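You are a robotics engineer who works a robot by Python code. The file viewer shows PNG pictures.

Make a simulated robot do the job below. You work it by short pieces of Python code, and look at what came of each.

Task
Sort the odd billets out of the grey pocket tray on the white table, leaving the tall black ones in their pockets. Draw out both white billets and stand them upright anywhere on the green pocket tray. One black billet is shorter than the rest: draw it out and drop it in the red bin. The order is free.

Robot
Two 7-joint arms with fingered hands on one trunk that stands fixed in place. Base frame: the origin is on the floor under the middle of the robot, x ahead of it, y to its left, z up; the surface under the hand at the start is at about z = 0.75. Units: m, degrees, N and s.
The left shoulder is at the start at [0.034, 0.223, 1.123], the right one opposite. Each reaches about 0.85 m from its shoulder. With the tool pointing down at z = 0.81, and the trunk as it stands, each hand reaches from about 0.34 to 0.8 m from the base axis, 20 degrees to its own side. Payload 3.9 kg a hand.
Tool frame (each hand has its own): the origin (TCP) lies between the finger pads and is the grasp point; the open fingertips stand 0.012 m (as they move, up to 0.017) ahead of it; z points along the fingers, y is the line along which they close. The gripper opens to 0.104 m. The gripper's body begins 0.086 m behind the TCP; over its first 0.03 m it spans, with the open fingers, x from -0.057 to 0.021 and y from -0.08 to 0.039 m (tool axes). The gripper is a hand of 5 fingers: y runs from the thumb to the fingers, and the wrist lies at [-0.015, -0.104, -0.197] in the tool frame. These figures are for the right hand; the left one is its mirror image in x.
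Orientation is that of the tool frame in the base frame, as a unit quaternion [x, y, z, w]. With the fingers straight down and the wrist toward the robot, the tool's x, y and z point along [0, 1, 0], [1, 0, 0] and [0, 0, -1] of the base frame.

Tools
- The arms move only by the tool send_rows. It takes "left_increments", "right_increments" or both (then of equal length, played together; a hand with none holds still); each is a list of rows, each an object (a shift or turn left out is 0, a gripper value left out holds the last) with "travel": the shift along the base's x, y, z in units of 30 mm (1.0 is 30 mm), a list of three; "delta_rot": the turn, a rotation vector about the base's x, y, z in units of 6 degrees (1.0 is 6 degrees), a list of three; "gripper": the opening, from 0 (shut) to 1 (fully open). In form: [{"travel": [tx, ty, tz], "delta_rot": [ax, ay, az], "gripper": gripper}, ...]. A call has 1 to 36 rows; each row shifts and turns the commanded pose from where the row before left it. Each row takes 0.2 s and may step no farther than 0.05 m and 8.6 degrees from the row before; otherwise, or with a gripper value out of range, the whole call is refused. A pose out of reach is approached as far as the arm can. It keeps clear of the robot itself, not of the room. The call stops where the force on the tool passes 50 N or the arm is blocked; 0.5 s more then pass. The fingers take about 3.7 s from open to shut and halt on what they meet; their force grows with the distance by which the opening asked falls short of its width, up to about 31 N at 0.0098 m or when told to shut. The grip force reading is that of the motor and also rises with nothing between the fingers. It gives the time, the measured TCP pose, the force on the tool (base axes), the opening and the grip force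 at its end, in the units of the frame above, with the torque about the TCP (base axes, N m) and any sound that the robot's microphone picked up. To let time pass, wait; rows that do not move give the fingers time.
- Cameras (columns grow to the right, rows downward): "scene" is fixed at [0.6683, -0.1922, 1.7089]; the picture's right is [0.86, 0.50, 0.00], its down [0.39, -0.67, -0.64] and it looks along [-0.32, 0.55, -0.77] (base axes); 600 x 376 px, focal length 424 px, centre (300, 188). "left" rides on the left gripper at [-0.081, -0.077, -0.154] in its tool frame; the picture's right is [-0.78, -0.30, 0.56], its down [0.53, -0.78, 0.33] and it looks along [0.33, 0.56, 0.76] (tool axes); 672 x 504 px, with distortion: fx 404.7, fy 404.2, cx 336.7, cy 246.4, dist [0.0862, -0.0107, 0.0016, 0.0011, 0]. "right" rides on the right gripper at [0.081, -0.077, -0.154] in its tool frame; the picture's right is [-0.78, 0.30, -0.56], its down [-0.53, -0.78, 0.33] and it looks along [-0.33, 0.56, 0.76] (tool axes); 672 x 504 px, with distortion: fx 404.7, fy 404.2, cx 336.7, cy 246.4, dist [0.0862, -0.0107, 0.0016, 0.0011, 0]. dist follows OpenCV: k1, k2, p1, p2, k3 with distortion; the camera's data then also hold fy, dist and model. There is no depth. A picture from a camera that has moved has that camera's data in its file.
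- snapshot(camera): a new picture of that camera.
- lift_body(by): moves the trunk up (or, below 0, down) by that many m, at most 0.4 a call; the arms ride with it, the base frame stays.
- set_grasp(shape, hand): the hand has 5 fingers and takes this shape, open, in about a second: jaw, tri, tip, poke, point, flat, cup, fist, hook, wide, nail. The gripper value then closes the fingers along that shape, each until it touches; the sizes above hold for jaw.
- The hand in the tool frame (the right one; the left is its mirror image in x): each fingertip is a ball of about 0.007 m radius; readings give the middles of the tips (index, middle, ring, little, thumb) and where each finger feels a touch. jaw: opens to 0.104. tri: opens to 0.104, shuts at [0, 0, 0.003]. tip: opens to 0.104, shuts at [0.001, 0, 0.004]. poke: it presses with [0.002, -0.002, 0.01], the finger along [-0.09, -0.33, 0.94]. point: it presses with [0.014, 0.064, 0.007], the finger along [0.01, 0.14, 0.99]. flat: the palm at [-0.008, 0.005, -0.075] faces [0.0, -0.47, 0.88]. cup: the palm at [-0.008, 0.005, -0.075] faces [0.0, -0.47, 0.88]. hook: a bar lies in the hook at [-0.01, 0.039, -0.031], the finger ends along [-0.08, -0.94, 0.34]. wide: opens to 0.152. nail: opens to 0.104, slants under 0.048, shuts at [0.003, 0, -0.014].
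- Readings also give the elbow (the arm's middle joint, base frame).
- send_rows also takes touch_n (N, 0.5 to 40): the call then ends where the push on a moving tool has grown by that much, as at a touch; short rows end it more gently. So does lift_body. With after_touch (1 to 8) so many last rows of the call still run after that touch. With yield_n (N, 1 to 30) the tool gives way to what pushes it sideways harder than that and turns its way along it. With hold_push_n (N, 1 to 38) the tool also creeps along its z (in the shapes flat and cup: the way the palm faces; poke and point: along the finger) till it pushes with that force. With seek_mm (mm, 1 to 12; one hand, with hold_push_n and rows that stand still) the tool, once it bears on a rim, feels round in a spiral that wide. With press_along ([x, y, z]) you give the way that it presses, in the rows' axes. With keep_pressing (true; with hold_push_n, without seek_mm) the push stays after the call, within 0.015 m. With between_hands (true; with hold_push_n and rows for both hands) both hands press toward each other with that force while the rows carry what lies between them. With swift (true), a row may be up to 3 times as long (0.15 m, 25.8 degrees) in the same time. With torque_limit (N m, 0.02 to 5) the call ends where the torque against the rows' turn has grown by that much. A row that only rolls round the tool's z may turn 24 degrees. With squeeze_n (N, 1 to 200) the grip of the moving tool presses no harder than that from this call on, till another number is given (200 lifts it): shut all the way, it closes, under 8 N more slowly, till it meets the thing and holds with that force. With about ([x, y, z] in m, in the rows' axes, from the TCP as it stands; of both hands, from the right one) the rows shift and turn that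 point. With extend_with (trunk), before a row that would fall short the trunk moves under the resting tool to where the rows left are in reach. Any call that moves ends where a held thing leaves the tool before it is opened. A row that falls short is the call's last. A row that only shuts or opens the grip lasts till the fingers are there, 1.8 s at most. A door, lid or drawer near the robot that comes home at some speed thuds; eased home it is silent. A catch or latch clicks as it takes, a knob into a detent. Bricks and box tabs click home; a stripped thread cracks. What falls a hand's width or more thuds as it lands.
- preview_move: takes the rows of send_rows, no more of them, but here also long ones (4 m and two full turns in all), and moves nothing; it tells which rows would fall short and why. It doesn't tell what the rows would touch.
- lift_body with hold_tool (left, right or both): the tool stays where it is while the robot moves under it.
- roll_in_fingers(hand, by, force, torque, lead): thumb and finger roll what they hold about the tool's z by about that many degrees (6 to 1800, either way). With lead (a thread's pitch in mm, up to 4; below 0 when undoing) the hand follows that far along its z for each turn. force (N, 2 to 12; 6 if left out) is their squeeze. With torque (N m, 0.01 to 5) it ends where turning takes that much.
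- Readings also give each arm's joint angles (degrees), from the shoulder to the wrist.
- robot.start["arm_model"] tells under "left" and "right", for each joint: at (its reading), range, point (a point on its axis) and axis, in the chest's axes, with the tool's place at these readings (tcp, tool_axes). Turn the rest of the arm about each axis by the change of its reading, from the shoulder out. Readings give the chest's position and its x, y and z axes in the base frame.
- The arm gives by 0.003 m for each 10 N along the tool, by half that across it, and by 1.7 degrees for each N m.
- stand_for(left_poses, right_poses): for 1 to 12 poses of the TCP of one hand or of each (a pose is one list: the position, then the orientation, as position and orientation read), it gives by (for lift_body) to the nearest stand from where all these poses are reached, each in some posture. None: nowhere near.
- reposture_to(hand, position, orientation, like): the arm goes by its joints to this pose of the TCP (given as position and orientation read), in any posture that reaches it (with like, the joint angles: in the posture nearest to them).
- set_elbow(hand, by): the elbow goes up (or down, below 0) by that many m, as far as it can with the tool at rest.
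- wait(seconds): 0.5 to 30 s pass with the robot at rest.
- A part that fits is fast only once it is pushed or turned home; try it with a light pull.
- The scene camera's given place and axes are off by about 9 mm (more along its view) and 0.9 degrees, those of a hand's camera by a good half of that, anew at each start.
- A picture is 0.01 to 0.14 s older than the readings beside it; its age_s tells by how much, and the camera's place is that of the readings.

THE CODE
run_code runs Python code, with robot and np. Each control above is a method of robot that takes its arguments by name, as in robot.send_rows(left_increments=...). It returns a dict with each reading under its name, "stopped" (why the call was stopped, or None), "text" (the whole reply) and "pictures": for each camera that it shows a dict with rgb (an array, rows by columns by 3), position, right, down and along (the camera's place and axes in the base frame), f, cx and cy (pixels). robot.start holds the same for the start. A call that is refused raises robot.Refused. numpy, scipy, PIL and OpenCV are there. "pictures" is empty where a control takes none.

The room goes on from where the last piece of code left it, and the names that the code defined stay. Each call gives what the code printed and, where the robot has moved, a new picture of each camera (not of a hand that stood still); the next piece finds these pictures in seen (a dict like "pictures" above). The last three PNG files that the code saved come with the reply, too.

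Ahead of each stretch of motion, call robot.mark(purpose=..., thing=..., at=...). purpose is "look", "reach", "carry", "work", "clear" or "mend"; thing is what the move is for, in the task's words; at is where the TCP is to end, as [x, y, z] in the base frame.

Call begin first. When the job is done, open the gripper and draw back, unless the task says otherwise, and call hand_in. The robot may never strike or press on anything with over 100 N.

Request:
begin()

```text
The code runs in /workdir/runs/start0.
t: 0.0
left_position: [0.3171, 0.3448, 1.1618]
left_orientation: [0.707, 0.708, 0.0, 0.0]
left_wrist_force: [0.4, -0.6, 0.5]
left_torque: [-0.02, 0.01, 0.03]
left_gripper_width: 0.1036
left_finger_force: 0.0
left_shape: jaw
left_fingertips: [[-0.0066, 0.058, 0.003], [0.0105, 0.0591, 0.0042], [0.0281, 0.0596, 0.0001], [0.0434, 0.057, -0.0193], [-0.0003, -0.0588, 0.0021]]
left_joint angles: [100.1, 79.1, -37.9, 125.1, 97.6, -110.4, 44.7]
left_elbow: [0.1055, 0.5433, 1.1477]
right_position: [0.3633, 0.0691, 1.1609]
right_orientation: [0.707, 0.708, 0.0, 0.0]
right_wrist_force: [0.0, 0.4, -0.4]
right_torque: [0.0, 0.0, 0.01]
right_gripper_width: 0.1036
right_finger_force: 0.0
right_shape: jaw
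right_fingertips: [[0.006, 0.0578, 0.0027], [-0.0106, 0.0591, 0.0038], [-0.0273, 0.0592, -0.0004], [-0.0435, 0.0573, -0.0194], [0.0005, -0.0585, 0.002]]
right_joint angles: [142.2, 8.6, -91.0, 102.7, -79.8, 88.2, -86.1]
right_elbow: [0.2555, -0.2534, 1.3634]
trunk travel left (down, up): [-0.241, 0.151]
chest position: [-0.0053, 0.0018, 1.1254]
chest axes: [[0.9966, -0.0004, -0.0828], [0.0002, 1.0, -0.002], [0.0828, 0.002, 0.9966]]
at 0 s; pictures: scene, right, left
```

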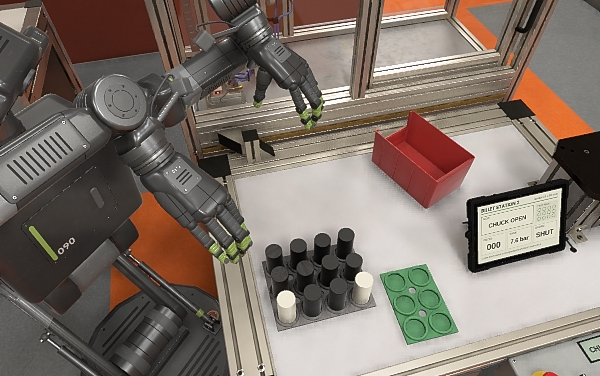

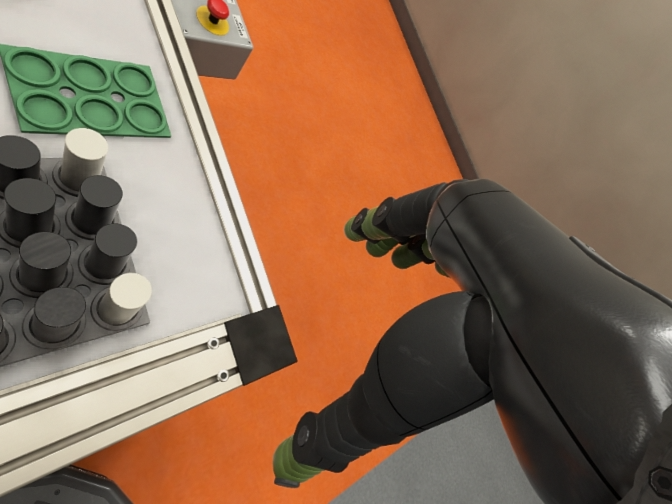

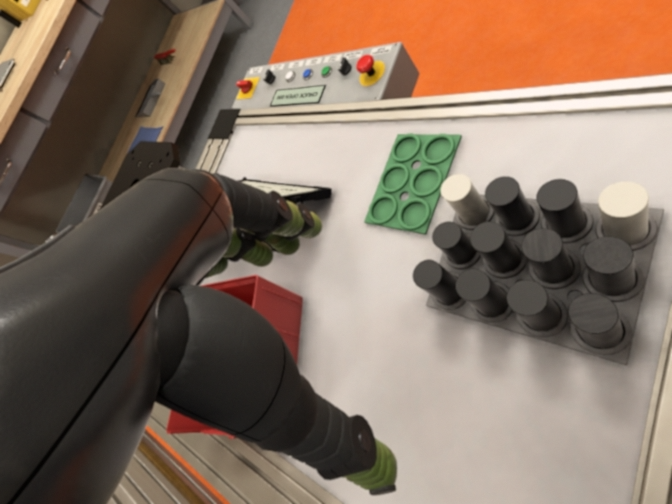

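```python
import numpy as np, cv2
from PIL import Image
S=robot.start
print(S.keys())
P0=S['pictures']
for k,p in P0.items():
    print(k,{a:(b if a!='rgb' else b.shape) for a,b in p.items()})
    Image.fromarray(p['rgb']).save(f'{k}0.png')
def crop(p,box,s,name):
    im=Image.fromarray(p['rgb']).crop(box); im=im.resize((im.width*s,im.height*s),Image.BICUBIC); im.save(name)
crop(P0['scene'],(250,210,470,355),6,'c_s.png')
crop(P0['left'],(350,120,672,380),4,'c_l.png')
crop(P0['right'],(0,30,220,380),4,'c_r.png')
print(S['arm_model'])
```

```text
dict_keys(['stopped', 'text', 't', 'left_position', 'left_orientation', 'left_wrist_force', 'left_torque', 'left_gripper_width', 'left_finger_force', 'left_shape', 'left_fingertips', 'left_joint angles', 'left_elbow', 'right_position', 'right_orientation', 'right_wrist_force', 'right_torque', 'right_gripper_width', 'right_finger_force', 'right_shape', 'right_fingertips', 'right_joint angles', 'right_elbow', 'trunk travel left (down, up)', 'chest position', 'chest axes', 'pictures', 'arm_model'])
scene {'position': array([ 0.6683, -0.1922,  1.7089]), 'right': array([0.865 , 0.5017, 0.    ]), 'down': array([ 0.386 , -0.6656, -0.6387]), 'along': array([-0.3204,  0.5525, -0.7695]), 'f': 423.5, 'cx': 300.0, 'cy': 188.0, 'age_s': 0.092, 'rgb': (376, 600, 3)}
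right {'position': array([0.2867, 0.1491, 1.3146]), 'right': array([ 0.2955, -0.7768,  0.5561]), 'down': array([-0.7769, -0.5342, -0.3335]), 'along': array([ 0.5561, -0.3335, -0.7613]), 'f': 404.7, 'cx': 336.7, 'cy': 246.4, 'fy': 404.2, 'dist': array([ 0.0862, -0.0107,  0.0016,  0.0011,  0.    ]), 'model': 'radial', 'age_s': 0.076, 'rgb': (504, 672, 3)}
left {'position': array([0.2393, 0.2652, 1.3148]), 'right': array([-0.2947, -0.7775, -0.5555]), 'down': array([-0.7767,  0.5336, -0.3347]), 'along': array([ 0.5567,  0.3328, -0.7611]), 'f': 404.7, 'cx': 336.7, 'cy': 246.4, 'fy': 404.2, 'dist': array([ 0.0862, -0.0107,  0.0016,  0.0011,  0.    ]), 'model': 'radial', 'age_s': 0.098, 'rgb': (504, 672, 3)}
{'left': {'at': [100.13, 79.12, -37.85, 125.11, 97.6, -110.41, 44.7], 'range': [[-66.0, 170.0], [-23.0, 147.0], [-147.0, 147.0], [2.0, 144.0], [-164.0, 164.0], [-115.0, 115.0], [-172.0, 172.0]], 'point': [[0.0397, 0.1513, 0.0009], [0.0397, 0.2208, 0.001], [0.0579, 0.3173, 0.0045], [0.1096, 0.5401, 0.0302], [0.1434, 0.4909, 0.1089], [0.1979, 0.355, 0.2533], [0.2345, 0.3551, 0.2123]], 'axis': [[0.0002, -1.0, -0.002], [-0.1761, -0.002, 0.9844], [-0.1856, -0.982, -0.0352], [0.8714, -0.1479, -0.4678], [-0.2648, 0.6609, -0.7022], [-0.5246, -0.7098, -0.4701], [-0.666, -0.0019, 0.746]], 'slides': [False, False, False, False, False, False, False], 'tcp': [0.3183, 0.3405, 0.0654], 'tool_axes': [[-0.0002, 1.0, 0.0023], [0.9966, 0.0, 0.0829], [0.0829, 0.0024, -0.9966]]}, 'right': {'at': [142.16, 8.65, -91.0, 102.68, -79.82, 88.24, -86.13], 'range': [[-66.0, 170.0], [-23.0, 147.0], [-147.0, 147.0], [2.0, 144.0], [-164.0, 164.0], [-115.0, 115.0], [-172.0, 172.0]], 'point': [[0.0397, -0.1558, 0.0003], [0.0398, -0.2253, 0.0001], [0.0993, -0.2402, 0.0769], [0.2405, -0.2553, 0.258], [0.2499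, -0.1574, 0.2676], [0.2438, 0.0477, 0.2544], [0.2804, 0.0479, 0.2134]], 'axis': [[0.0002, -1.0, -0.002], [0.7898, 0.0014, -0.6133], [0.6064, -0.1519, 0.7805], [-0.7881, 0.0159, 0.6154], [-0.0299, 0.9975, -0.0639], [-0.7444, -0.0649, -0.6646], [0.6658, 0.0029, -0.7461]], 'slides': [False, False, False, False, False, False, False], 'tcp': [0.3642, 0.0634, 0.0666], 'tool_axes': [[0.0, 1.0, 0.0038], [0.9966, -0.0003, 0.0827], [0.0827, 0.0038, -0.9966]]}}
at 0 s; pictures: c_s.png, c_l.png, c_r.png
```

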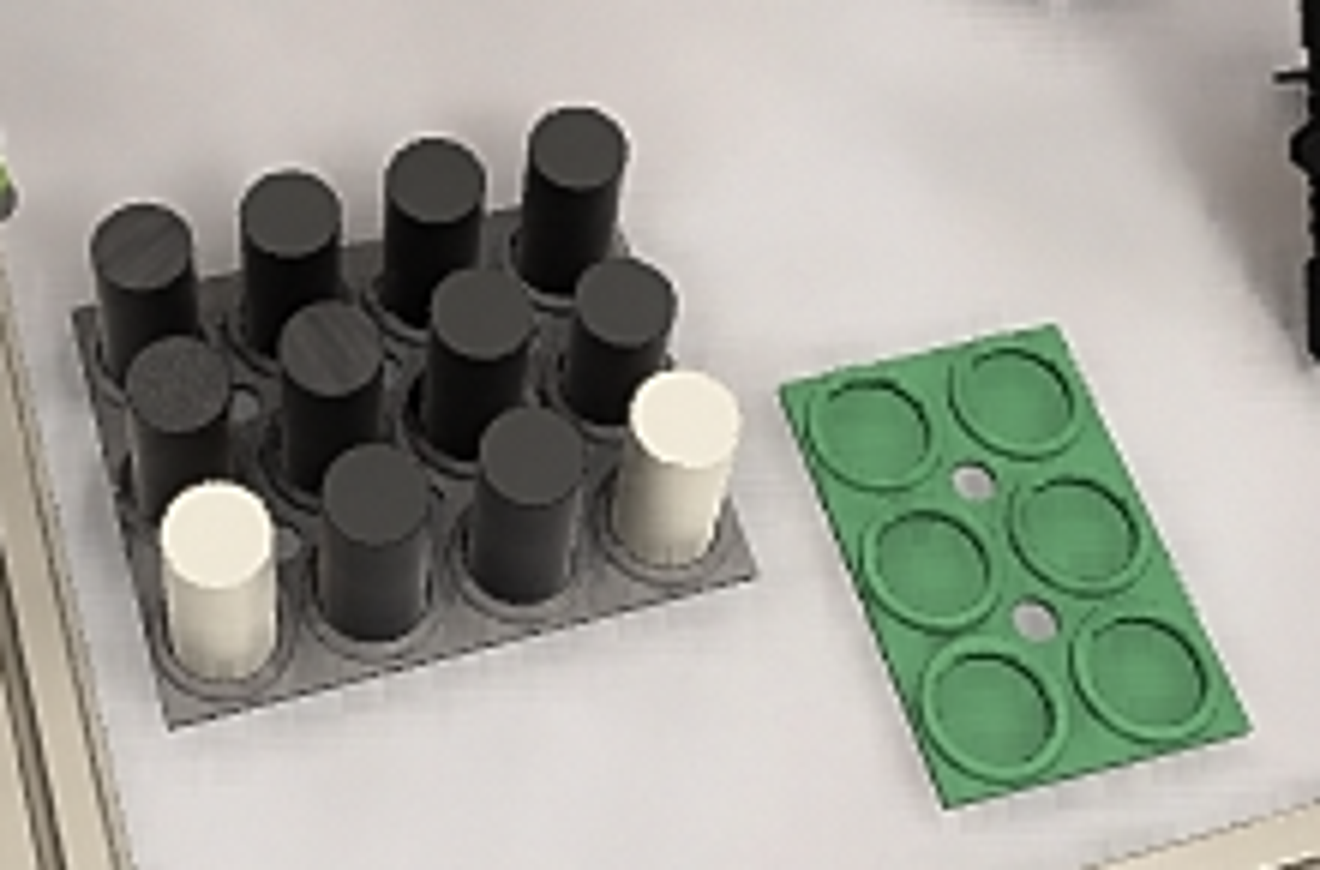

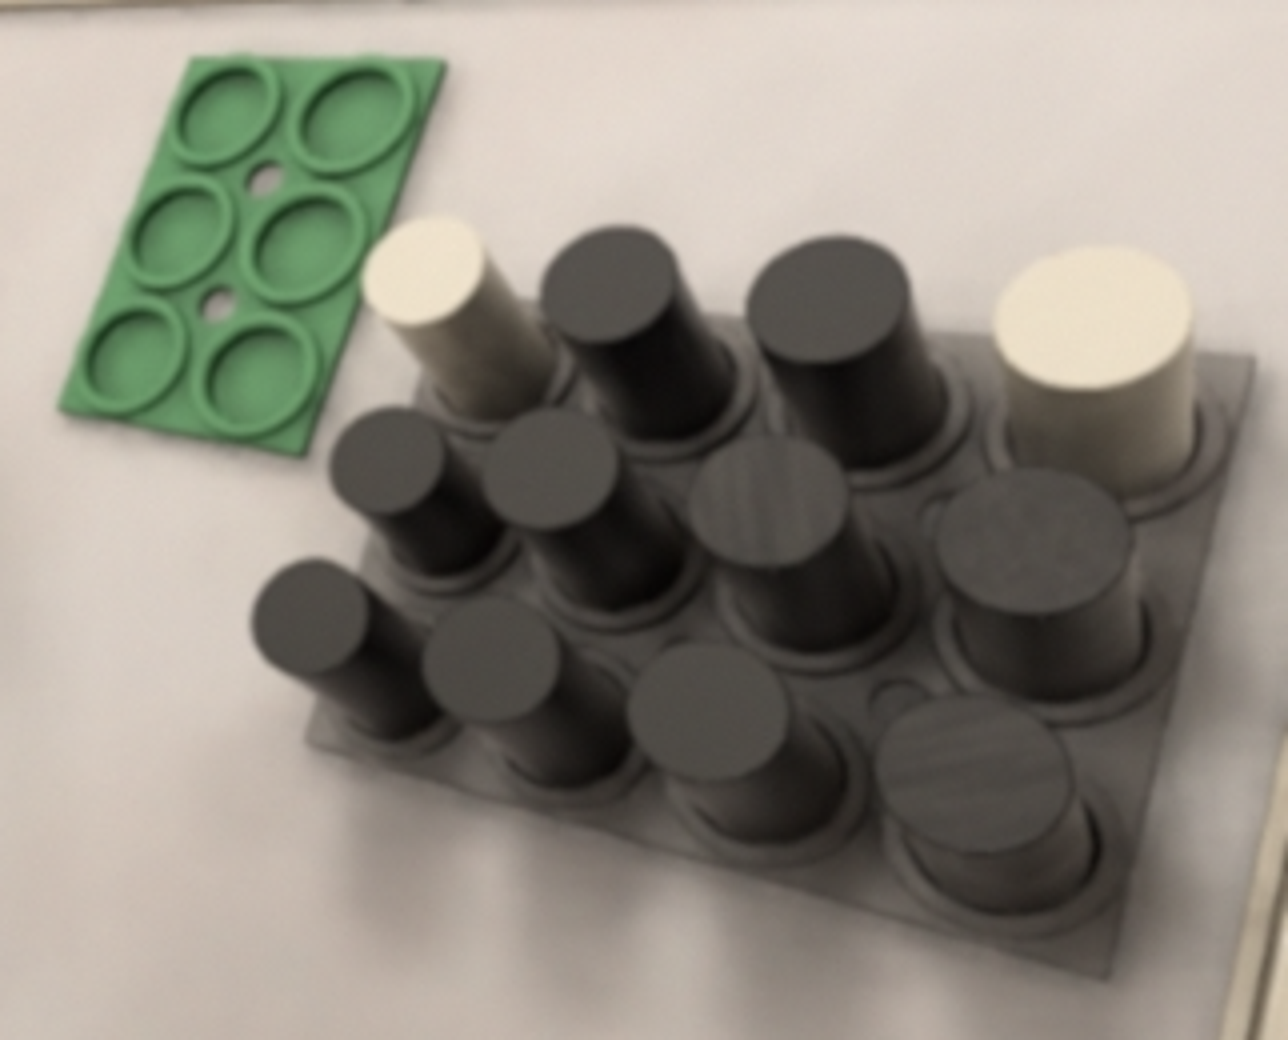

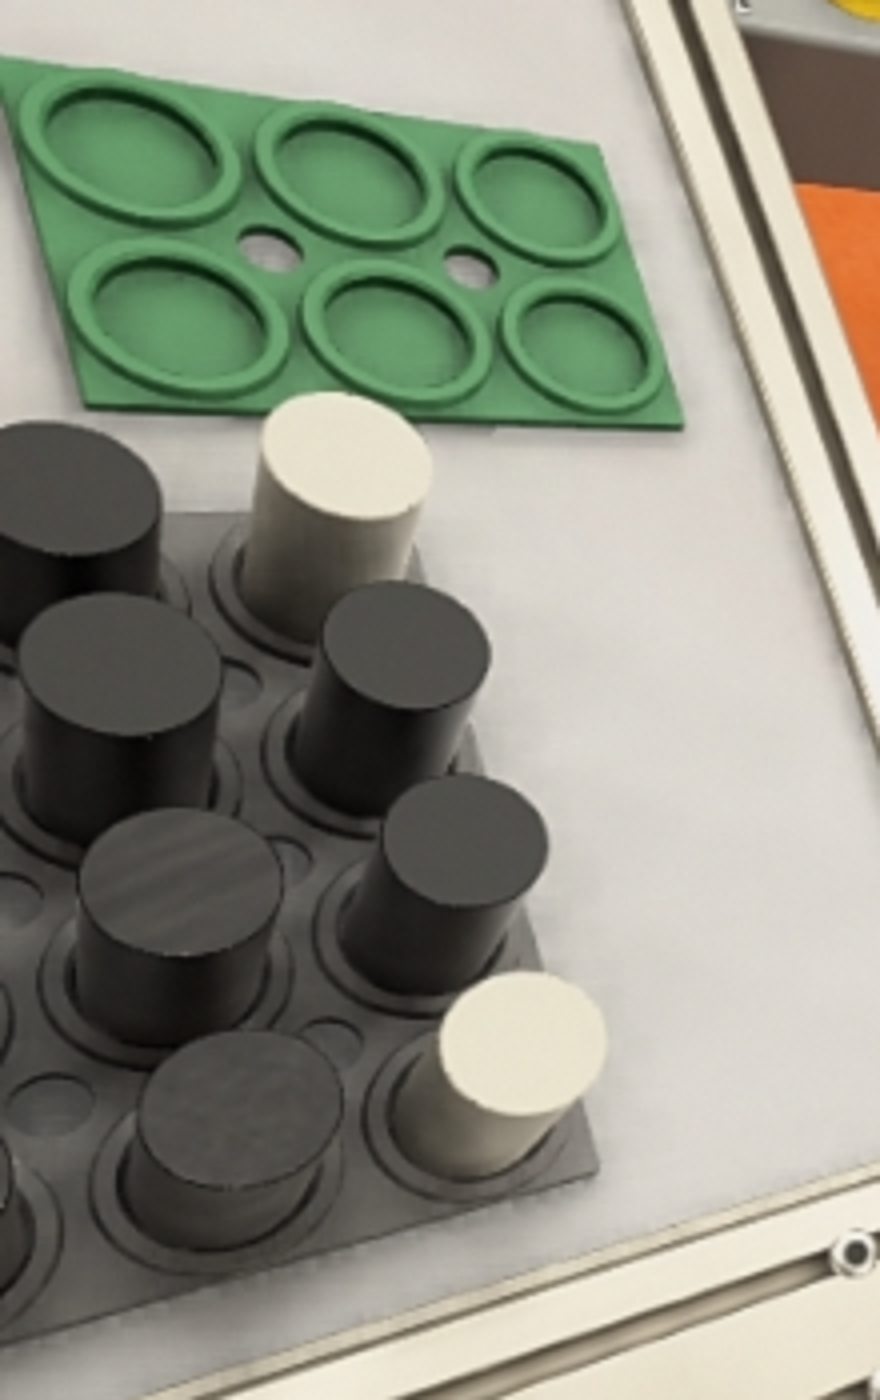

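```python
from scipy.optimize import least_squares
from scipy.spatial.transform import Rotation as Rot
def camR(p): return np.array([p['right'],p['down'],p['along']])
def K(p): return np.array([[p['f'],0,p['cx']],[0,p.get('fy',p['f']),p['cy']],[0,0,1.]])
def D(p): return np.array(p.get('dist',np.zeros(5)),float)
def proj(p,X,c=np.zeros(6)):
    X=np.atleast_2d(X).astype(float)
    Xc=(X-p['position'])@camR(p).T
    Xc=Rot.from_rotvec(c[3:]).apply(Xc-c[:3])
    return cv2.projectPoints(Xc,np.zeros(3),np.zeros(3),K(p),D(p))[0][:,0]
def ray(p,uv,c=np.zeros(6)):
    n=cv2.undistortPoints(np.array([[uv]],float),K(p),D(p))[0,0]
    d=Rot.from_rotvec(c[3:]).inv().apply([n[0],n[1],1.])@camR(p)
    return p['position']+c[:3]@camR(p), d/np.linalg.norm(d)
def atz(p,uv,z,c=np.zeros(6)):
    o,d=ray(p,uv,c); return o+d*(z-o[2])/d[2]
def tri(rs):
    A=np.zeros((3,3));b=np.zeros(3)
    for o,d in rs:
        M=np.eye(3)-np.outer(d,d);A+=M;b+=M@o
    X=np.linalg.solve(A,b)
    return X,[np.linalg.norm(np.cross(X-o,d)) for o,d in rs]
sc=dict(A1=(217,533),A2=(374,494),A3=(531,456),A4=(685,417),B1=(177,383),B2=(331,348),B3=(483,313),B4=(626,302),C1=(141,246),C2=(290,213),C3=(435,180),C4=(577,147),
 g1=(779,384),g2=(1056,323),g3=(1252,728),g4=(946,808),h1=(973,480),h2=(1035,620),t1=(170,727),t2=(758,574),t4=(73,312))
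lf=dict(A1=(1093,318),A2=(829,299),A3=(609,283),A4=(425,271),B1=(1033,540),B2=(768,500),B3=(551,468),B4=(386,460),C1=(975,773),C2=(708,711),C3=(491,659),C4=(310,616),
 g1=(305,453),g2=(58,407),g3=(191,57),g4=(446,60),h1=(217,304),h2=(265,178),t1=(1255,356),t4=(1108,977),t3=(305,741))
rt=dict(A1=(523,1042),A2=(465,840),A3=(406,645),A4=(346,455),B1=(241,1108),B2=(180,881),B3=(120,663),
 g1=(85,403),g3=(598,145),g4=(684,425),h1=(270,248),h2=(471,267),t1=(598,1169))
obs={'scene':{k:(np.array(v)/6+[250,210]-0.5) for k,v in sc.items()},'left':{k:(np.array(v)/4+[350,120]-0.5) for k,v in lf.items()},'right':{k:(np.array(v)/4+[0,30]-.5) for k,v in rt.items()}}
names=[k for k in sc if k in lf]
X0={}
for k in names:
    X,e=tri([ray(P0[c],obs[c][k]) for c in obs if k in obs[c]]);X0[k]=X
    print(k,X.round(4),np.round(e,4))
cams=['scene','left','right']
def res(v):
    r=[]
    for i,c in enumerate(cams):
        cc=v[6*i:6*i+6]
        s=(1 if c=='scene' else .55)
        r+=list(cc[:3]/(0.006*s))+list(cc[3:]/(np.radians(0.55)*s))
        for j,k in enumerate(names):
            if k in obs[c]: r+=list((proj(P0[c],v[18+3*j:21+3*j],cc)[0]-obs[c][k])/0.4)
    return np.array(r)
o=least_squares(res,np.r_[np.zeros(18),np.concatenate([X0[k] for k in names])],x_scale=0.01)
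print(o.cost)
CC={c:o.x[6*i:6*i+6] for i,c in enumerate(cams)}
print(CC)
X1={k:o.x[18+3*j:21+3*j] for j,k in enumerate(names)}
for k in names: print(k,X1[k].round(4))
```

```text
A1 [0.4349 0.1497 0.8274] [0.0015 0.0025 0.0013]
A2 [0.4775 0.1925 0.8276] [0.0014 0.0027 0.0015]
A3 [0.5208 0.2358 0.8267] [0.0008 0.0027 0.0021]
A4 [0.564  0.2796 0.8258] [0.0005 0.0022 0.0025]
B1 [0.3898 0.1938 0.8289] [0.0014 0.0028 0.0019]
B2 [0.433  0.2371 0.8279] [0.001  0.0026 0.002 ]
B3 [0.4764 0.2807 0.8265] [0.0005 0.0023 0.0023]
B4 [0.5201 0.3254 0.8083] [0.0011 0.0011]
C1 [0.3448 0.2392 0.8291] [0.0016 0.0016]
C2 [0.3882 0.283  0.8283] [0.0015 0.0015]
C3 [0.4314 0.3262 0.8285] [0.0013 0.0013]
C4 [0.4743 0.3694 0.8287] [0.0009 0.0009]
g1 [0.5811 0.3602 0.7376] [0.0011 0.0014 0.0024]
g2 [0.6734 0.4486 0.7379] [0. 0.]
g3 [0.7999 0.318  0.7332] [0.0004 0.0026 0.0028]
g4 [0.7084 0.2303 0.7328] [0.001  0.0028 0.0019]
h1 [0.6688 0.3614 0.7364] [0.0003 0.0027 0.0026]
h2 [0.7118 0.3171 0.7352] [0.0003 0.0026 0.0024]
t1 [0.4373 0.1075 0.7371] [0.0022 0.0024 0.0002]
t4 [0.3038 0.2403 0.7389] [0.0014 0.0014]
7.537604461634274
{'scene': array([0.0051256 , 0.00243233, 0.0004079 , 0.00392596, 0.00120423,
       0.00292466]), 'left': array([ 0.00298105, -0.00070834,  0.00042945,  0.00216122,  0.00178121,
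       -0.00294922]), 'right': array([-8.63434786e-04, -7.81308039e-04, -3.32356286e-03, -6.48376882e-05,
       -4.20646377e-03, -1.53461059e-03])}
A1 [0.4385 0.1491 0.8171]
A2 [0.4819 0.1927 0.8176]
A3 [0.5257 0.2366 0.8173]
A4 [0.5692 0.2806 0.817 ]
B1 [0.3929 0.1941 0.8175]
B2 [0.4367 0.2381 0.8173]
B3 [0.4806 0.2822 0.8166]
B4 [0.5247 0.3265 0.7976]
C1 [0.3472 0.2391 0.8173]
C2 [0.3913 0.2837 0.8165]
C3 [0.4351 0.3276 0.817 ]
C4 [0.4785 0.3713 0.8176]
g1 [0.5863 0.3626 0.7277]
g2 [0.6792 0.4511 0.7271]
g3 [0.8069 0.3189 0.7256]
g4 [0.715  0.2307 0.7242]
h1 [0.6751 0.3634 0.7274]
h2 [0.7183 0.3185 0.7267]
t1 [0.4408 0.1065 0.7256]
t4 [0.3051 0.2404 0.7247]
at 0 s; pictures: none, as the robot has not moved
```

```python
crop(P0['scene'],(350,90,600,290),5,'c_s.png')
crop(P0['left'],(130,150,380,460),4,'c_l.png')
crop(P0['scene'],(120,0,350,280),4,'c_r.png')
for n,uv in dict(p1=(871,430),p2=(929,565),p3=(991,708),p4=(1016,398),p5=(1077,531),p6=(1143,673)).items():
    print(n,atz(P0['scene'],np.array(uv)/6+[250,210]-.5,0.731,CC['scene']).round(4))
a=atz(P0['scene'],np.array((162,533))/6+[250,210]-.5,0.817,CC['scene']);b=atz(P0['scene'],np.array((272,533))/6+[250,210]-.5,0.817,CC['scene']);print(np.linalg.norm(a-b))
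a=atz(P0['scene'],np.array((385,180))/6+[250,210]-.5,0.817,CC['scene']);b=atz(P0['scene'],np.array((486,180))/6+[250,210]-.5,0.817,CC['scene']);print(np.linalg.norm(a-b))
```

```text
p1 [0.6295 0.3608 0.731 ]
p2 [0.6728 0.3165 0.731 ]
p3 [0.7156 0.2729 0.731 ]
p4 [0.677  0.4059 0.731 ]
p5 [0.7197 0.361  0.731 ]
p6 [0.7624 0.3166 0.731 ]
0.04108903940631006
0.04165760269698685
at 0 s; pictures: c_s.png, c_l.png, c_r.png
```

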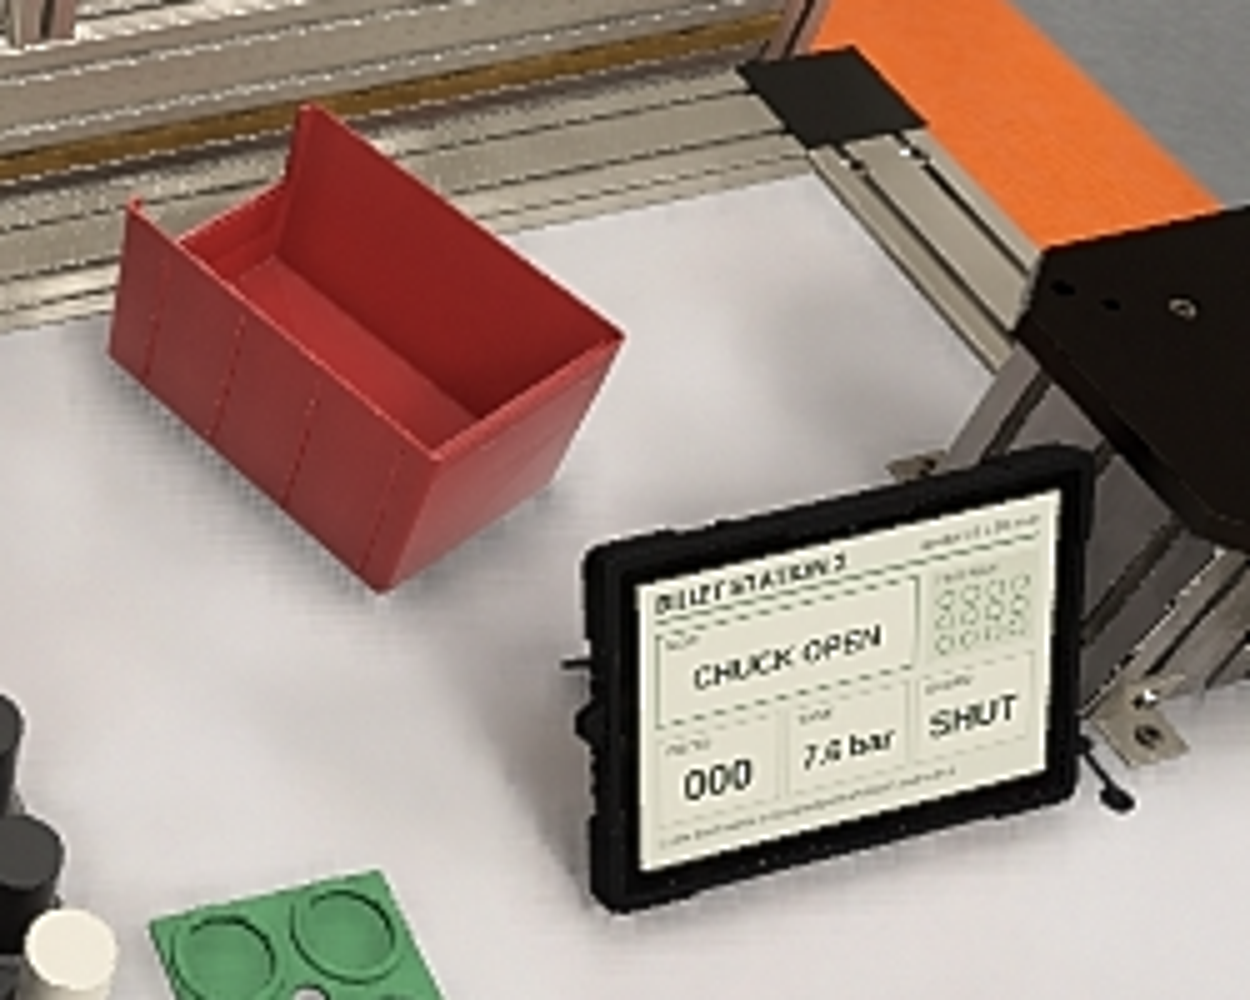

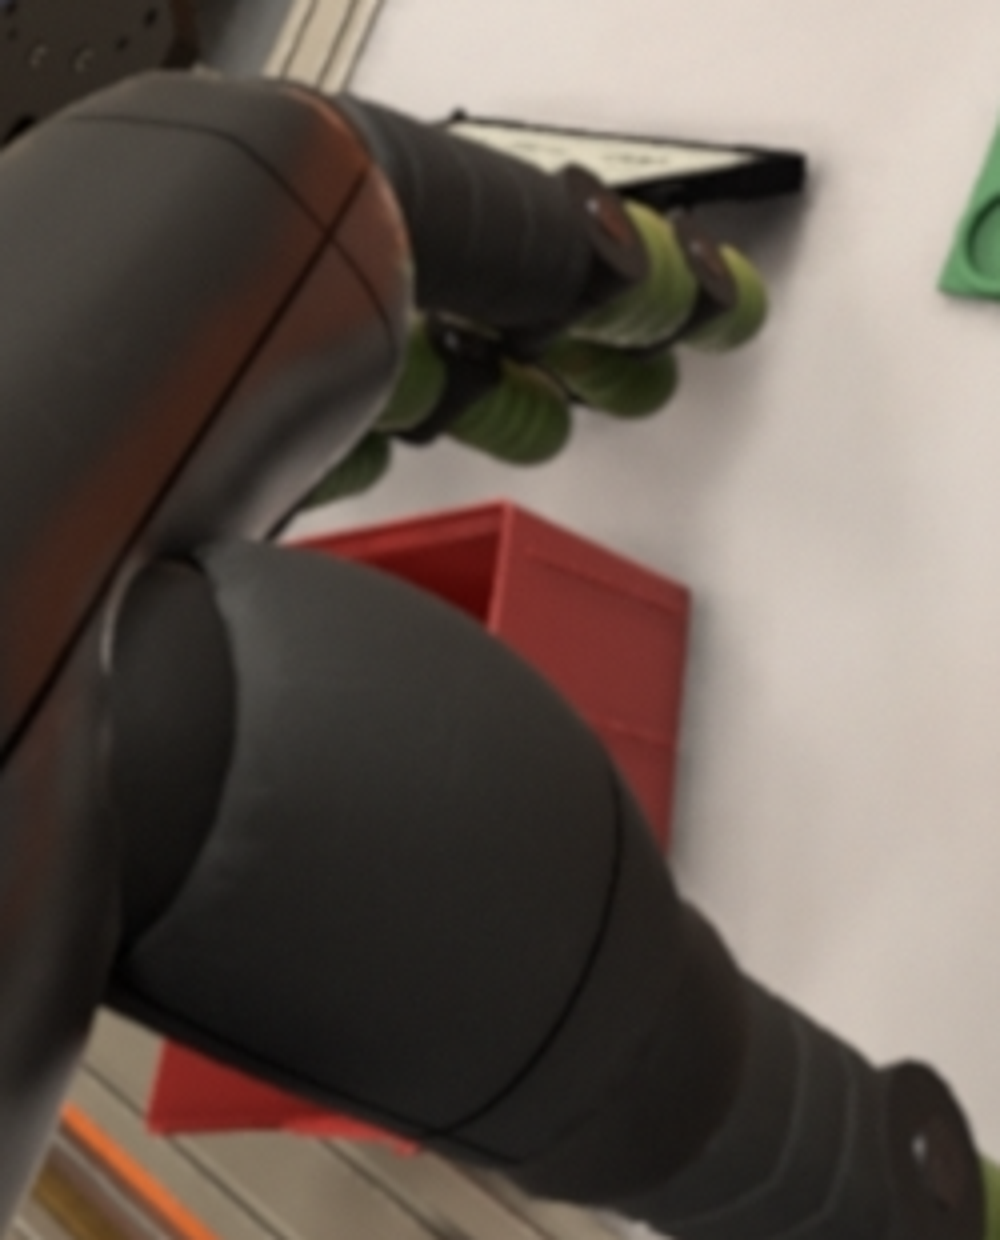

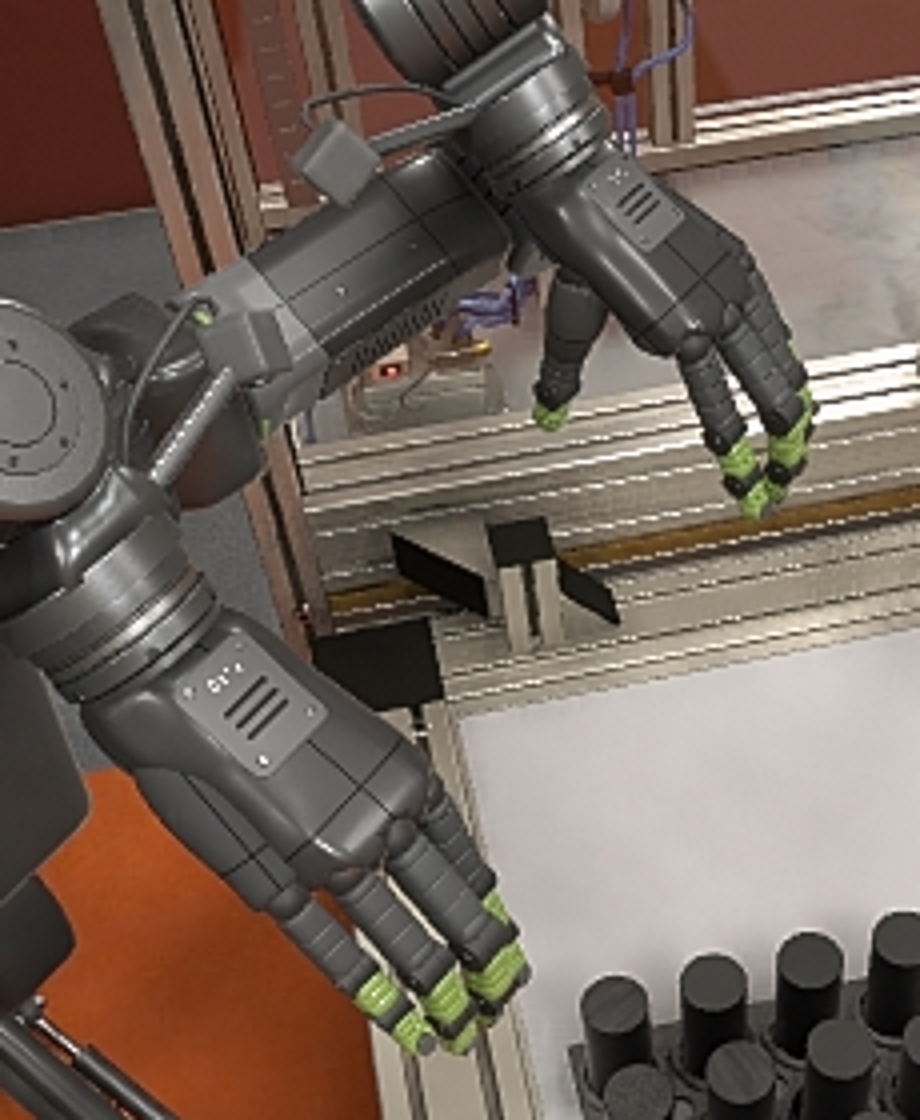

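```python
def s5(u): return np.array(u)/5+[350,90]-.5
def l4(u): return np.array(u)/4+[130,150]-.5
def s4(u): return np.array(u)/4+[120,0]-.5
for n,a,b in [('bin top near',(437,457),(507,503)),('bin bot near',(383,594),(689,590)),('bin top far',(624,336),None),('tab bot',(600,905),(803,165))]:
    if b: print(n,tri([ray(P0['scene'],s5(a),CC['scene']),ray(P0['left'],l4(b),CC['left'])]))
for u in [(437,457),(624,336),(308,105),(135,203)]:
    print('rim',atz(P0['scene'],s5(u),0.85,CC['scene']).round(3))
for u in [(383,594),(108,357),(553,485)]:
    print('base',atz(P0['scene'],s5(u),0.725,CC['scene']).round(3))
for u in [(460,718),(920,628),(315,640),(320,600),(920,480)]:
    X=atz(P0['scene'],s4(u),0.725,CC['scene']);print('edge',X.round(3),'v',(X[1]-X[0])*.7071)
# fingertips as seen by the scene camera
for h in ['left','right']:
    R=Rot.from_quat(S[h+'_orientation']);T=R.apply(S[h+'_fingertips'])+S[h+'_position']
    print(h,((proj(P0['scene'],T,CC['scene'])+.5-[120,0])*4).round(0).tolist())
    print(h,proj(P0[h],T,CC[h]).round(0).tolist(),proj(P0[h],T).round(0).tolist())
R0=Rot.from_matrix(np.array([[0,1,0],[1,0,0],[0,0,-1.]]).T)
def ori(yaw): return Rot.from_euler('z',yaw,degrees=True)*R0
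def prev(wps,p0,y0):
    rows=[];p=np.array(p0,float);y=y0
    for w in wps:
        rows.append({'travel':((np.array(w[:3])-p)/.03).tolist(),'delta_rot':[0,0,(w[3]-y)/6]});p=np.array(w[:3]);y=w[3]
    return robot.preview_move(left_increments=rows)
for ya,yp in [(-90,-45),(-80,-10)]:
    r=prev([(0.4385,0.149,0.88,ya),(0.4385,0.149,0.795,ya),(0.4385,0.149,0.91,ya),(0.673,0.3165,0.91,yp),(0.673,0.3165,0.795,yp),(0.673,0.3165,0.86,yp),(0.569,0.28,0.86,yp),(0.569,0.28,0.795,yp),(0.525,0.3265,0.78,yp),(0.525,0.3265,0.95,yp),(0.47,0.7,0.95,45),(0.47,0.7,0.85,45)],S['left_position'],0)
    print(r['text'])
```

```text
bin top near (array([0.6204857 , 0.62173457, 0.85292737]), [np.float64(0.0005964012300390568), np.float64(0.0005964012300389172)])
bin bot near (array([0.61936212, 0.63071724, 0.72026786]), [np.float64(0.0005166221399909368), np.float64(0.0005166221399906844)])
tab bot (array([0.78444458, 0.48563279, 0.73443399]), [np.float64(0.001547481809087097), np.float64(0.0015474818090868761)])
rim [0.62  0.624 0.85 ]
rim [0.681 0.762 0.85 ]
rim [0.458 0.86  0.85 ]
rim [0.402 0.724 0.85 ]
base [0.62  0.626 0.725]
base [0.405 0.718 0.725]
base [0.68  0.756 0.725]
edge [0.076 0.437 0.725] v 0.2556484828102218
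edge [0.337 0.7   0.725] v 0.25666456102349605
edge [-0.072  0.446  0.725] v 0.3658976638757304
edge [-0.097  0.483  0.725] v 0.4096396151536248
edge [0.26  0.86  0.725] v 0.4244714139316982
left [[740.0, 502.0], [760.0, 484.0], [779.0, 457.0], [790.0, 406.0], [544.0, 414.0]]
left [[313.0, 220.0], [290.0, 237.0], [262.0, 251.0], [217.0, 258.0], [381.0, 460.0]] [[318.0, 220.0], [295.0, 236.0], [267.0, 250.0], [222.0, 257.0], [388.0, 459.0]]
right [[503.0, 944.0], [481.0, 979.0], [453.0, 1007.0], [416.0, 1011.0], [258.0, 831.0]]
right [[355.0, 225.0], [377.0, 240.0], [403.0, 253.0], [448.0, 260.0], [287.0, 459.0]] [[356.0, 223.0], [378.0, 238.0], [405.0, 252.0], [450.0, 259.0], [285.0, 461.0]]
every row is in reach
left fingertips at the last pose, as now bent (base frame): [[0.515, 0.736, 0.848], [0.504, 0.749, 0.847], [0.492, 0.761, 0.851], [0.48, 0.77, 0.87], [0.428, 0.657, 0.849]]
every row is in reach
left fingertips at the last pose, as now bent (base frame): [[0.515, 0.736, 0.848], [0.504, 0.749, 0.847], [0.492, 0.761, 0.851], [0.48, 0.77, 0.87], [0.428, 0.657, 0.849]]
at 0 s; pictures: scene
```

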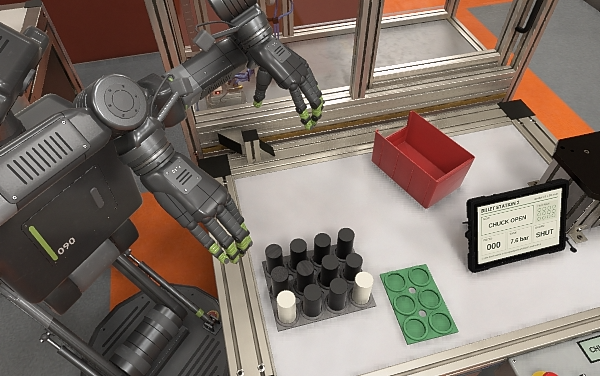

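```python
cmd=np.array(list(S['left_position'])+[0.])
LOG=[]
def show(r):
    LOG.append(r)
    for k in ['stopped','t','left_position','left_orientation','left_wrist_force','left_torque','left_gripper_width','left_finger_force','left_fingertips','left_joint angles','left_elbow']:
        print(k,r.get(k))
    for k in r:
        if k not in S: print(k,r[k])
def plan(wps,vmax=0.035,wmax=7.0,blend=0.03,acc=0.014):
    # waypoints (x,y,z,yaw); rounded corners; eased ends
    W=[cmd.copy()]+[np.array(w,float) for w in wps]
    sc_=np.array([1,1,1,vmax/wmax])
    pts=[W[0]]
    for i in range(1,len(W)-1):
        a,b,c=W[i-1],W[i],W[i+1]
        la=np.linalg.norm((b-a)[:3]);lc=np.linalg.norm((c-b)[:3])
        bl=blend[i-1] if hasattr(blend,'__len__') else blend
        p=b+(a-b)*min(bl/la,.5);q=b+(c-b)*min(bl/lc,.5)
        for t in np.linspace(0,1,15): pts.append((1-t)**2*p+2*t*(1-t)*b+t*t*q)
    pts.append(W[-1]);pts=np.array(pts)
    d=np.diff(pts,axis=0)*sc_
    s=np.r_[0,np.cumsum(np.maximum(np.linalg.norm(d[:,:3],axis=1),abs(d[:,3])))];L=s[-1]
    v=min(vmax,np.sqrt(L*acc));ta=v/acc;T=L/v+ta;n=max(1,int(np.ceil(T)))
    t=np.linspace(0,T,n+1)
    ss=np.where(t<ta,.5*acc*t*t,np.where(t>T-ta,L-.5*acc*(T-t)**2,.5*acc*ta*ta+v*(t-ta)))
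    return np.array([np.interp(ss,s,pts[:,j]) for j in range(4)]).T
def mkrows(Q,grip=None,grip_from=0):
    rows=[]
    for i,d in enumerate(np.diff(Q,axis=0)):
        row={'travel':(d[:3]/.03).tolist(),'delta_rot':[0,0,float(d[3]/6)]}
        if grip is not None and i>=grip_from: row['gripper']=grip
        rows.append(row)
    return rows
def go(wps,grip=None,grip_from=0,pre=[],post=[],vmax=0.035,blend=0.03,acc=0.014,**kw):
    global cmd
    Q=plan(wps,vmax=vmax,blend=blend,acc=acc)
    r=robot.send_rows(left_increments=pre+mkrows(Q,grip,grip_from)+post,**kw)
    cmd=Q[-1].copy()
    if r['stopped']: cmd[:3]=r['left_position']
    show(r);return r
robot.mark(purpose='reach',thing='near white billet',at=[0.437,0.149,0.80])
r=robot.set_grasp(shape='tri',hand='left');print(r['text'])
r=go([(0.437,0.152,0.93,-85),(0.437,0.149,0.875,-85)],grip=0.62)
P1={c:robot.snapshot(camera=c)['pictures'][c] for c in ['left','scene','right']}
```

```text
t: 0.9
left_position: [0.3169, 0.3447, 1.1617]
left_orientation: [0.707, 0.708, 0.0, 0.0]
left_wrist_force: [-0.2, -0.9, -0.1]
left_torque: [-0.01, 0.04, -0.01]
left_gripper_width: 0.1022
left_finger_force: 0.1
left_shape: tri
left_fingertips: [[-0.0089, 0.0579, 0.0032], [0.0093, 0.0594, 0.0043], [0.0249, -0.0072, -0.052], [0.0369, -0.0093, -0.0563], [-0.0003, -0.0588, 0.0021]]
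left_joint angles: [100.1, 79.2, -37.8, 125.1, 97.6, -110.4, 44.8]
left_elbow: [0.107, 0.5444, 1.146]
right_position: [0.3633, 0.069, 1.1613]
right_orientation: [0.707, 0.708, 0.0, 0.0]
right_wrist_force: [-0.5, -0.7, 0.1]
right_torque: [0.03, 0.04, 0.0]
right_gripper_width: 0.1036
right_finger_force: 0.0
right_shape: jaw
right_fingertips: [[0.006, 0.0578, 0.0027], [-0.0106, 0.0591, 0.0038], [-0.0273, 0.0592, -0.0004], [-0.0435, 0.0573, -0.0194], [0.0005, -0.0585, 0.002]]
right_joint angles: [142.2, 8.6, -91.0, 102.6, -79.8, 88.3, -86.2]
right_elbow: [0.2555, -0.2534, 1.3634]
trunk travel left (down, up): [-0.241, 0.151]
chest position: [-0.0052, 0.0018, 1.1254]
chest axes: [[0.9966, -0.0001, -0.0828], [0.0, 1.0, -0.002], [0.0828, 0.002, 0.9966]]
stopped None
t 5.2
left_position [0.4379, 0.1475, 0.8773]
left_orientation [0.999, 0.045, 0.0, 0.0]
left_wrist_force [0.1, -0.5, -0.8]
left_torque [-0.01, -0.02, 0.02]
left_gripper_width 0.0635
left_finger_force 0.1
left_fingertips [[-0.009, 0.0392, 0.0036], [0.0086, 0.0388, 0.0031], [0.0255, -0.0068, -0.0546], [0.0358, -0.0079, -0.0627], [0.0003, -0.0396, 0.0026]]
left_joint angles [64.4, 50.0, -58.4, 106.0, 95.2, -71.8, -37.3]
left_elbow [0.2279, 0.4637, 1.0164]
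left joints allow a turn about the tool's z of [150.0, -180.0]
at 5 s; pictures: scene, left
```

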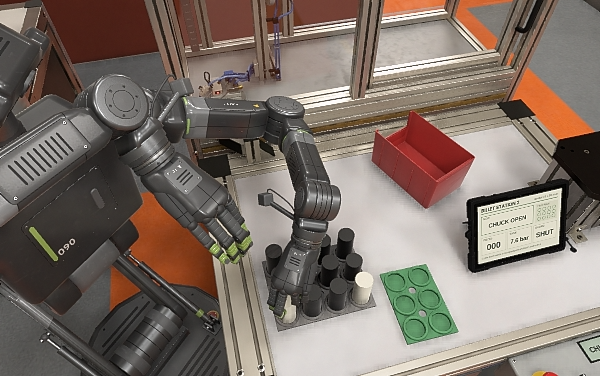

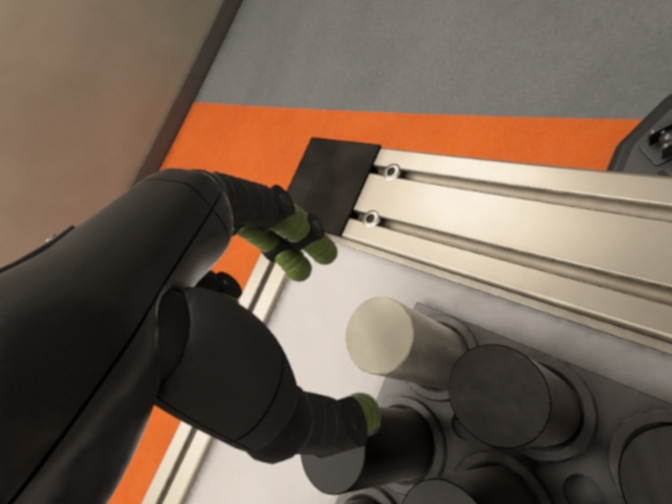

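```python
def cropg(p,box,s,name,g=0.6):
    a=(255*(p['rgb']/255.)**g).astype(np.uint8)
    im=Image.fromarray(a).crop(box); im=im.resize((im.width*s,im.height*s),Image.BICUBIC); im.save(name)
cropg(P1['left'],(270,120,620,504),3,'c_l.png')
crop(P0['right'],(190,290,310,400),6,'c_r.png')
crop(P0['scene'],(220,336,300,376),10,'c_s.png')
for k in ['A1','B1','A2','t1']: print(k,proj(P1['left'],X1[k],CC['left']),proj(P1['left'],X0[k]))
```

```text
A1 [[386.62448994 344.78589103]] [[388.05953263 340.05268153]]
B1 [[500.09323494 402.6160367 ]] [[504.94950437 398.04705647]]
A2 [[342.92349754 451.67746665]] [[343.51457388 449.16641565]]
t1 [[422.28498036 311.75438313]] [[423.67335858 308.1811796 ]]
at 5 s; pictures: c_l.png, c_r.png, c_s.png
```

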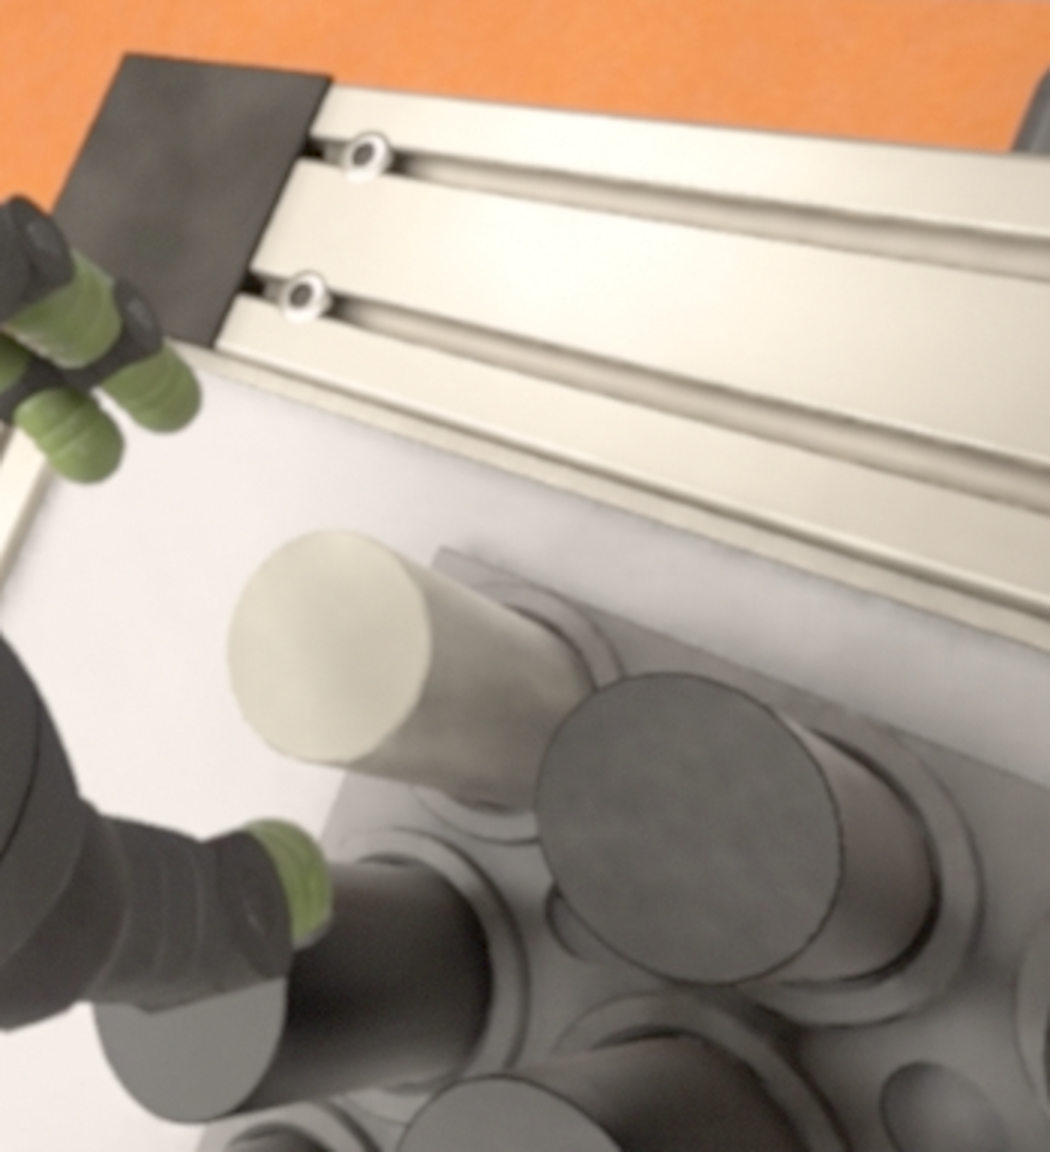

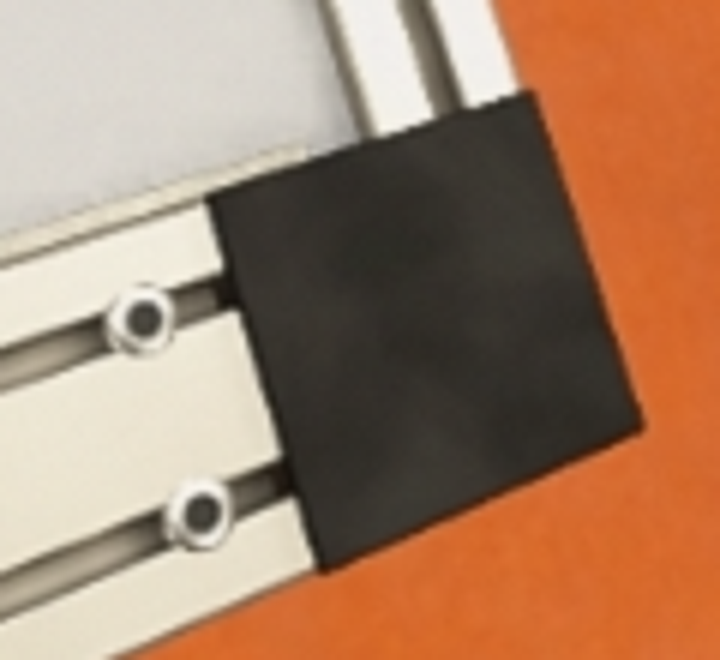

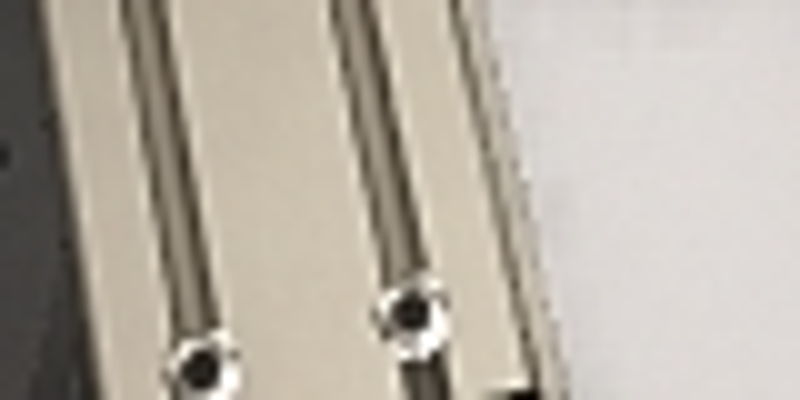

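```python
views=[(c,P0[c],dict(obs[c])) for c in cams]
def cv(d,s,off): return {k:np.array(v)/s+off-.5 for k,v in d.items()}
views[0][2].update(cv(dict(b1=(411,314),b2=(203,370)),10,np.array([220,336])))
views[2][2].update(cv(dict(b1=(143,319),b2=(203,513),k1=(645,428),k2=(322,574)),6,np.array([190,290])))
views[0][2].update(r1=s5((437,457)),r2=s5((383,594)));views[1][2].update(r1=l4((507,503)),r2=l4((689,590)))
views.append(('left',P1['left'],cv(dict(A1=(329,646),B1=(688,826),t1=(440,548),b1=(304,296),b2=(365,156),k1=(125,52),k2=(332,74)),3,np.array([270,120]))))
rr=LOG[-1];T=Rot.from_quat(rr['left_orientation']).apply(rr['left_fingertips'])+rr['left_position']
known=[('left',P1['left'],T[0],np.array((163,396))/3+[270,120]-.5,2.),('left',P1['left'],T[1],np.array((86,446))/3+[270,120]-.5,2.)]
def BA():
    global CC,X1
    nm=sorted({k for v in views for k in v[2] if sum(k in w[2] for w in views)>1})
    Xi={k:tri([ray(p,o[k]) for c,p,o in views if k in o])[0] for k in nm}
    tall=[nm.index(k) for k in nm if k[0] in 'ABC' and k!='B4']
    nv=len(views)
    def res(v):
        r=[];X=v[18+6*nv:].reshape(-1,3)
        for i,c in enumerate(cams):
            cc=v[6*i:6*i+6];s=(1 if c=='scene' else .55)
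            r+=list(cc[:3]/(0.006*s))+list(cc[3:]/(np.radians(0.55)*s))
        for j,(c,p,o) in enumerate(views):
            i=cams.index(c);e=v[18+6*j:24+6*j]
            r+=list(e[:3]/0.0005)+list(e[3:]/0.001)
            ks=[k for k in o if k in nm]
            r+=list(((proj(p,X[[nm.index(k) for k in ks]],v[6*i:6*i+6]+e)-np.array([o[k] for k in ks]))/0.5).ravel())
        for c,p,Xk,uv,sg in known:
            i=cams.index(c);r+=list((proj(p,Xk,v[6*i:6*i+6])[0]-uv)/sg)
        z=X[tall,2];r+=list((z-z.mean())/0.0005)
        return np.array(r)
    o=least_squares(res,np.r_[np.zeros(18+6*nv),np.concatenate([Xi[k] for k in nm])],x_scale=0.01,loss='soft_l1',f_scale=2)
    CC={c:o.x[6*i:6*i+6] for i,c in enumerate(cams)}
    X1=dict(zip(nm,o.x[18+6*nv:].reshape(-1,3)))
    print(o.cost,{c:v.round(4) for c,v in CC.items()})
    for k in nm: print(k,X1[k].round(4))
    for c,p,Xk,uv,sg in known: print(proj(p,Xk,CC[c])[0]-uv)
BA()
for u in [(229,646),(430,646),(335,529),(325,763)]: print(np.linalg.norm(atz(P1['left'],np.array(u)/3+[270,120]-.5,X1['A1'][2],CC['left'])-X1['A1']))
```

```text
16.602664805820197 {'scene': array([ 0.0036, -0.0004,  0.0246, -0.0028,  0.0077, -0.0005]), 'left': array([ 0.0005, -0.002 , -0.0022, -0.0006, -0.0051, -0.    ]), 'right': array([-0.0006, -0.0025, -0.0084,  0.0028, -0.006 , -0.0001])}
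A1 [0.4299 0.15   0.8426]
A2 [0.4716 0.1917 0.8426]
A3 [0.5134 0.2336 0.8425]
A4 [0.5548 0.2757 0.8425]
B1 [0.3862 0.1934 0.8425]
B2 [0.4282 0.2353 0.8425]
B3 [0.47   0.2772 0.8425]
B4 [0.512  0.3195 0.8239]
C1 [0.3425 0.2365 0.8426]
C2 [0.3845 0.279  0.8425]
C3 [0.4265 0.3209 0.8425]
C4 [0.468  0.3626 0.8426]
b1 [0.4428 0.0238 0.7593]
b2 [ 0.4115 -0.008   0.7592]
g1 [0.5703 0.3532 0.7582]
g2 [0.6588 0.4373 0.7572]
g3 [0.7805 0.3111 0.7563]
g4 [0.6932 0.2272 0.755 ]
h1 [0.655  0.3538 0.7578]
h2 [0.6963 0.311  0.7572]
k1 [ 0.4743 -0.1017  0.7623]
k2 [ 0.4104 -0.0383  0.763 ]
r1 [0.6035 0.6016 0.8757]
r2 [0.6012 0.6081 0.7511]
t1 [0.4314 0.1088 0.7579]
t4 [0.3019 0.2371 0.7564]
[-0.39003919 -1.02503796]
[-0.42574201  0.20128957]
0.020625379044995347
0.0185991745059892
0.02083528248905607
0.01891033125453878
at 5 s; pictures: none, as the robot has not moved
```

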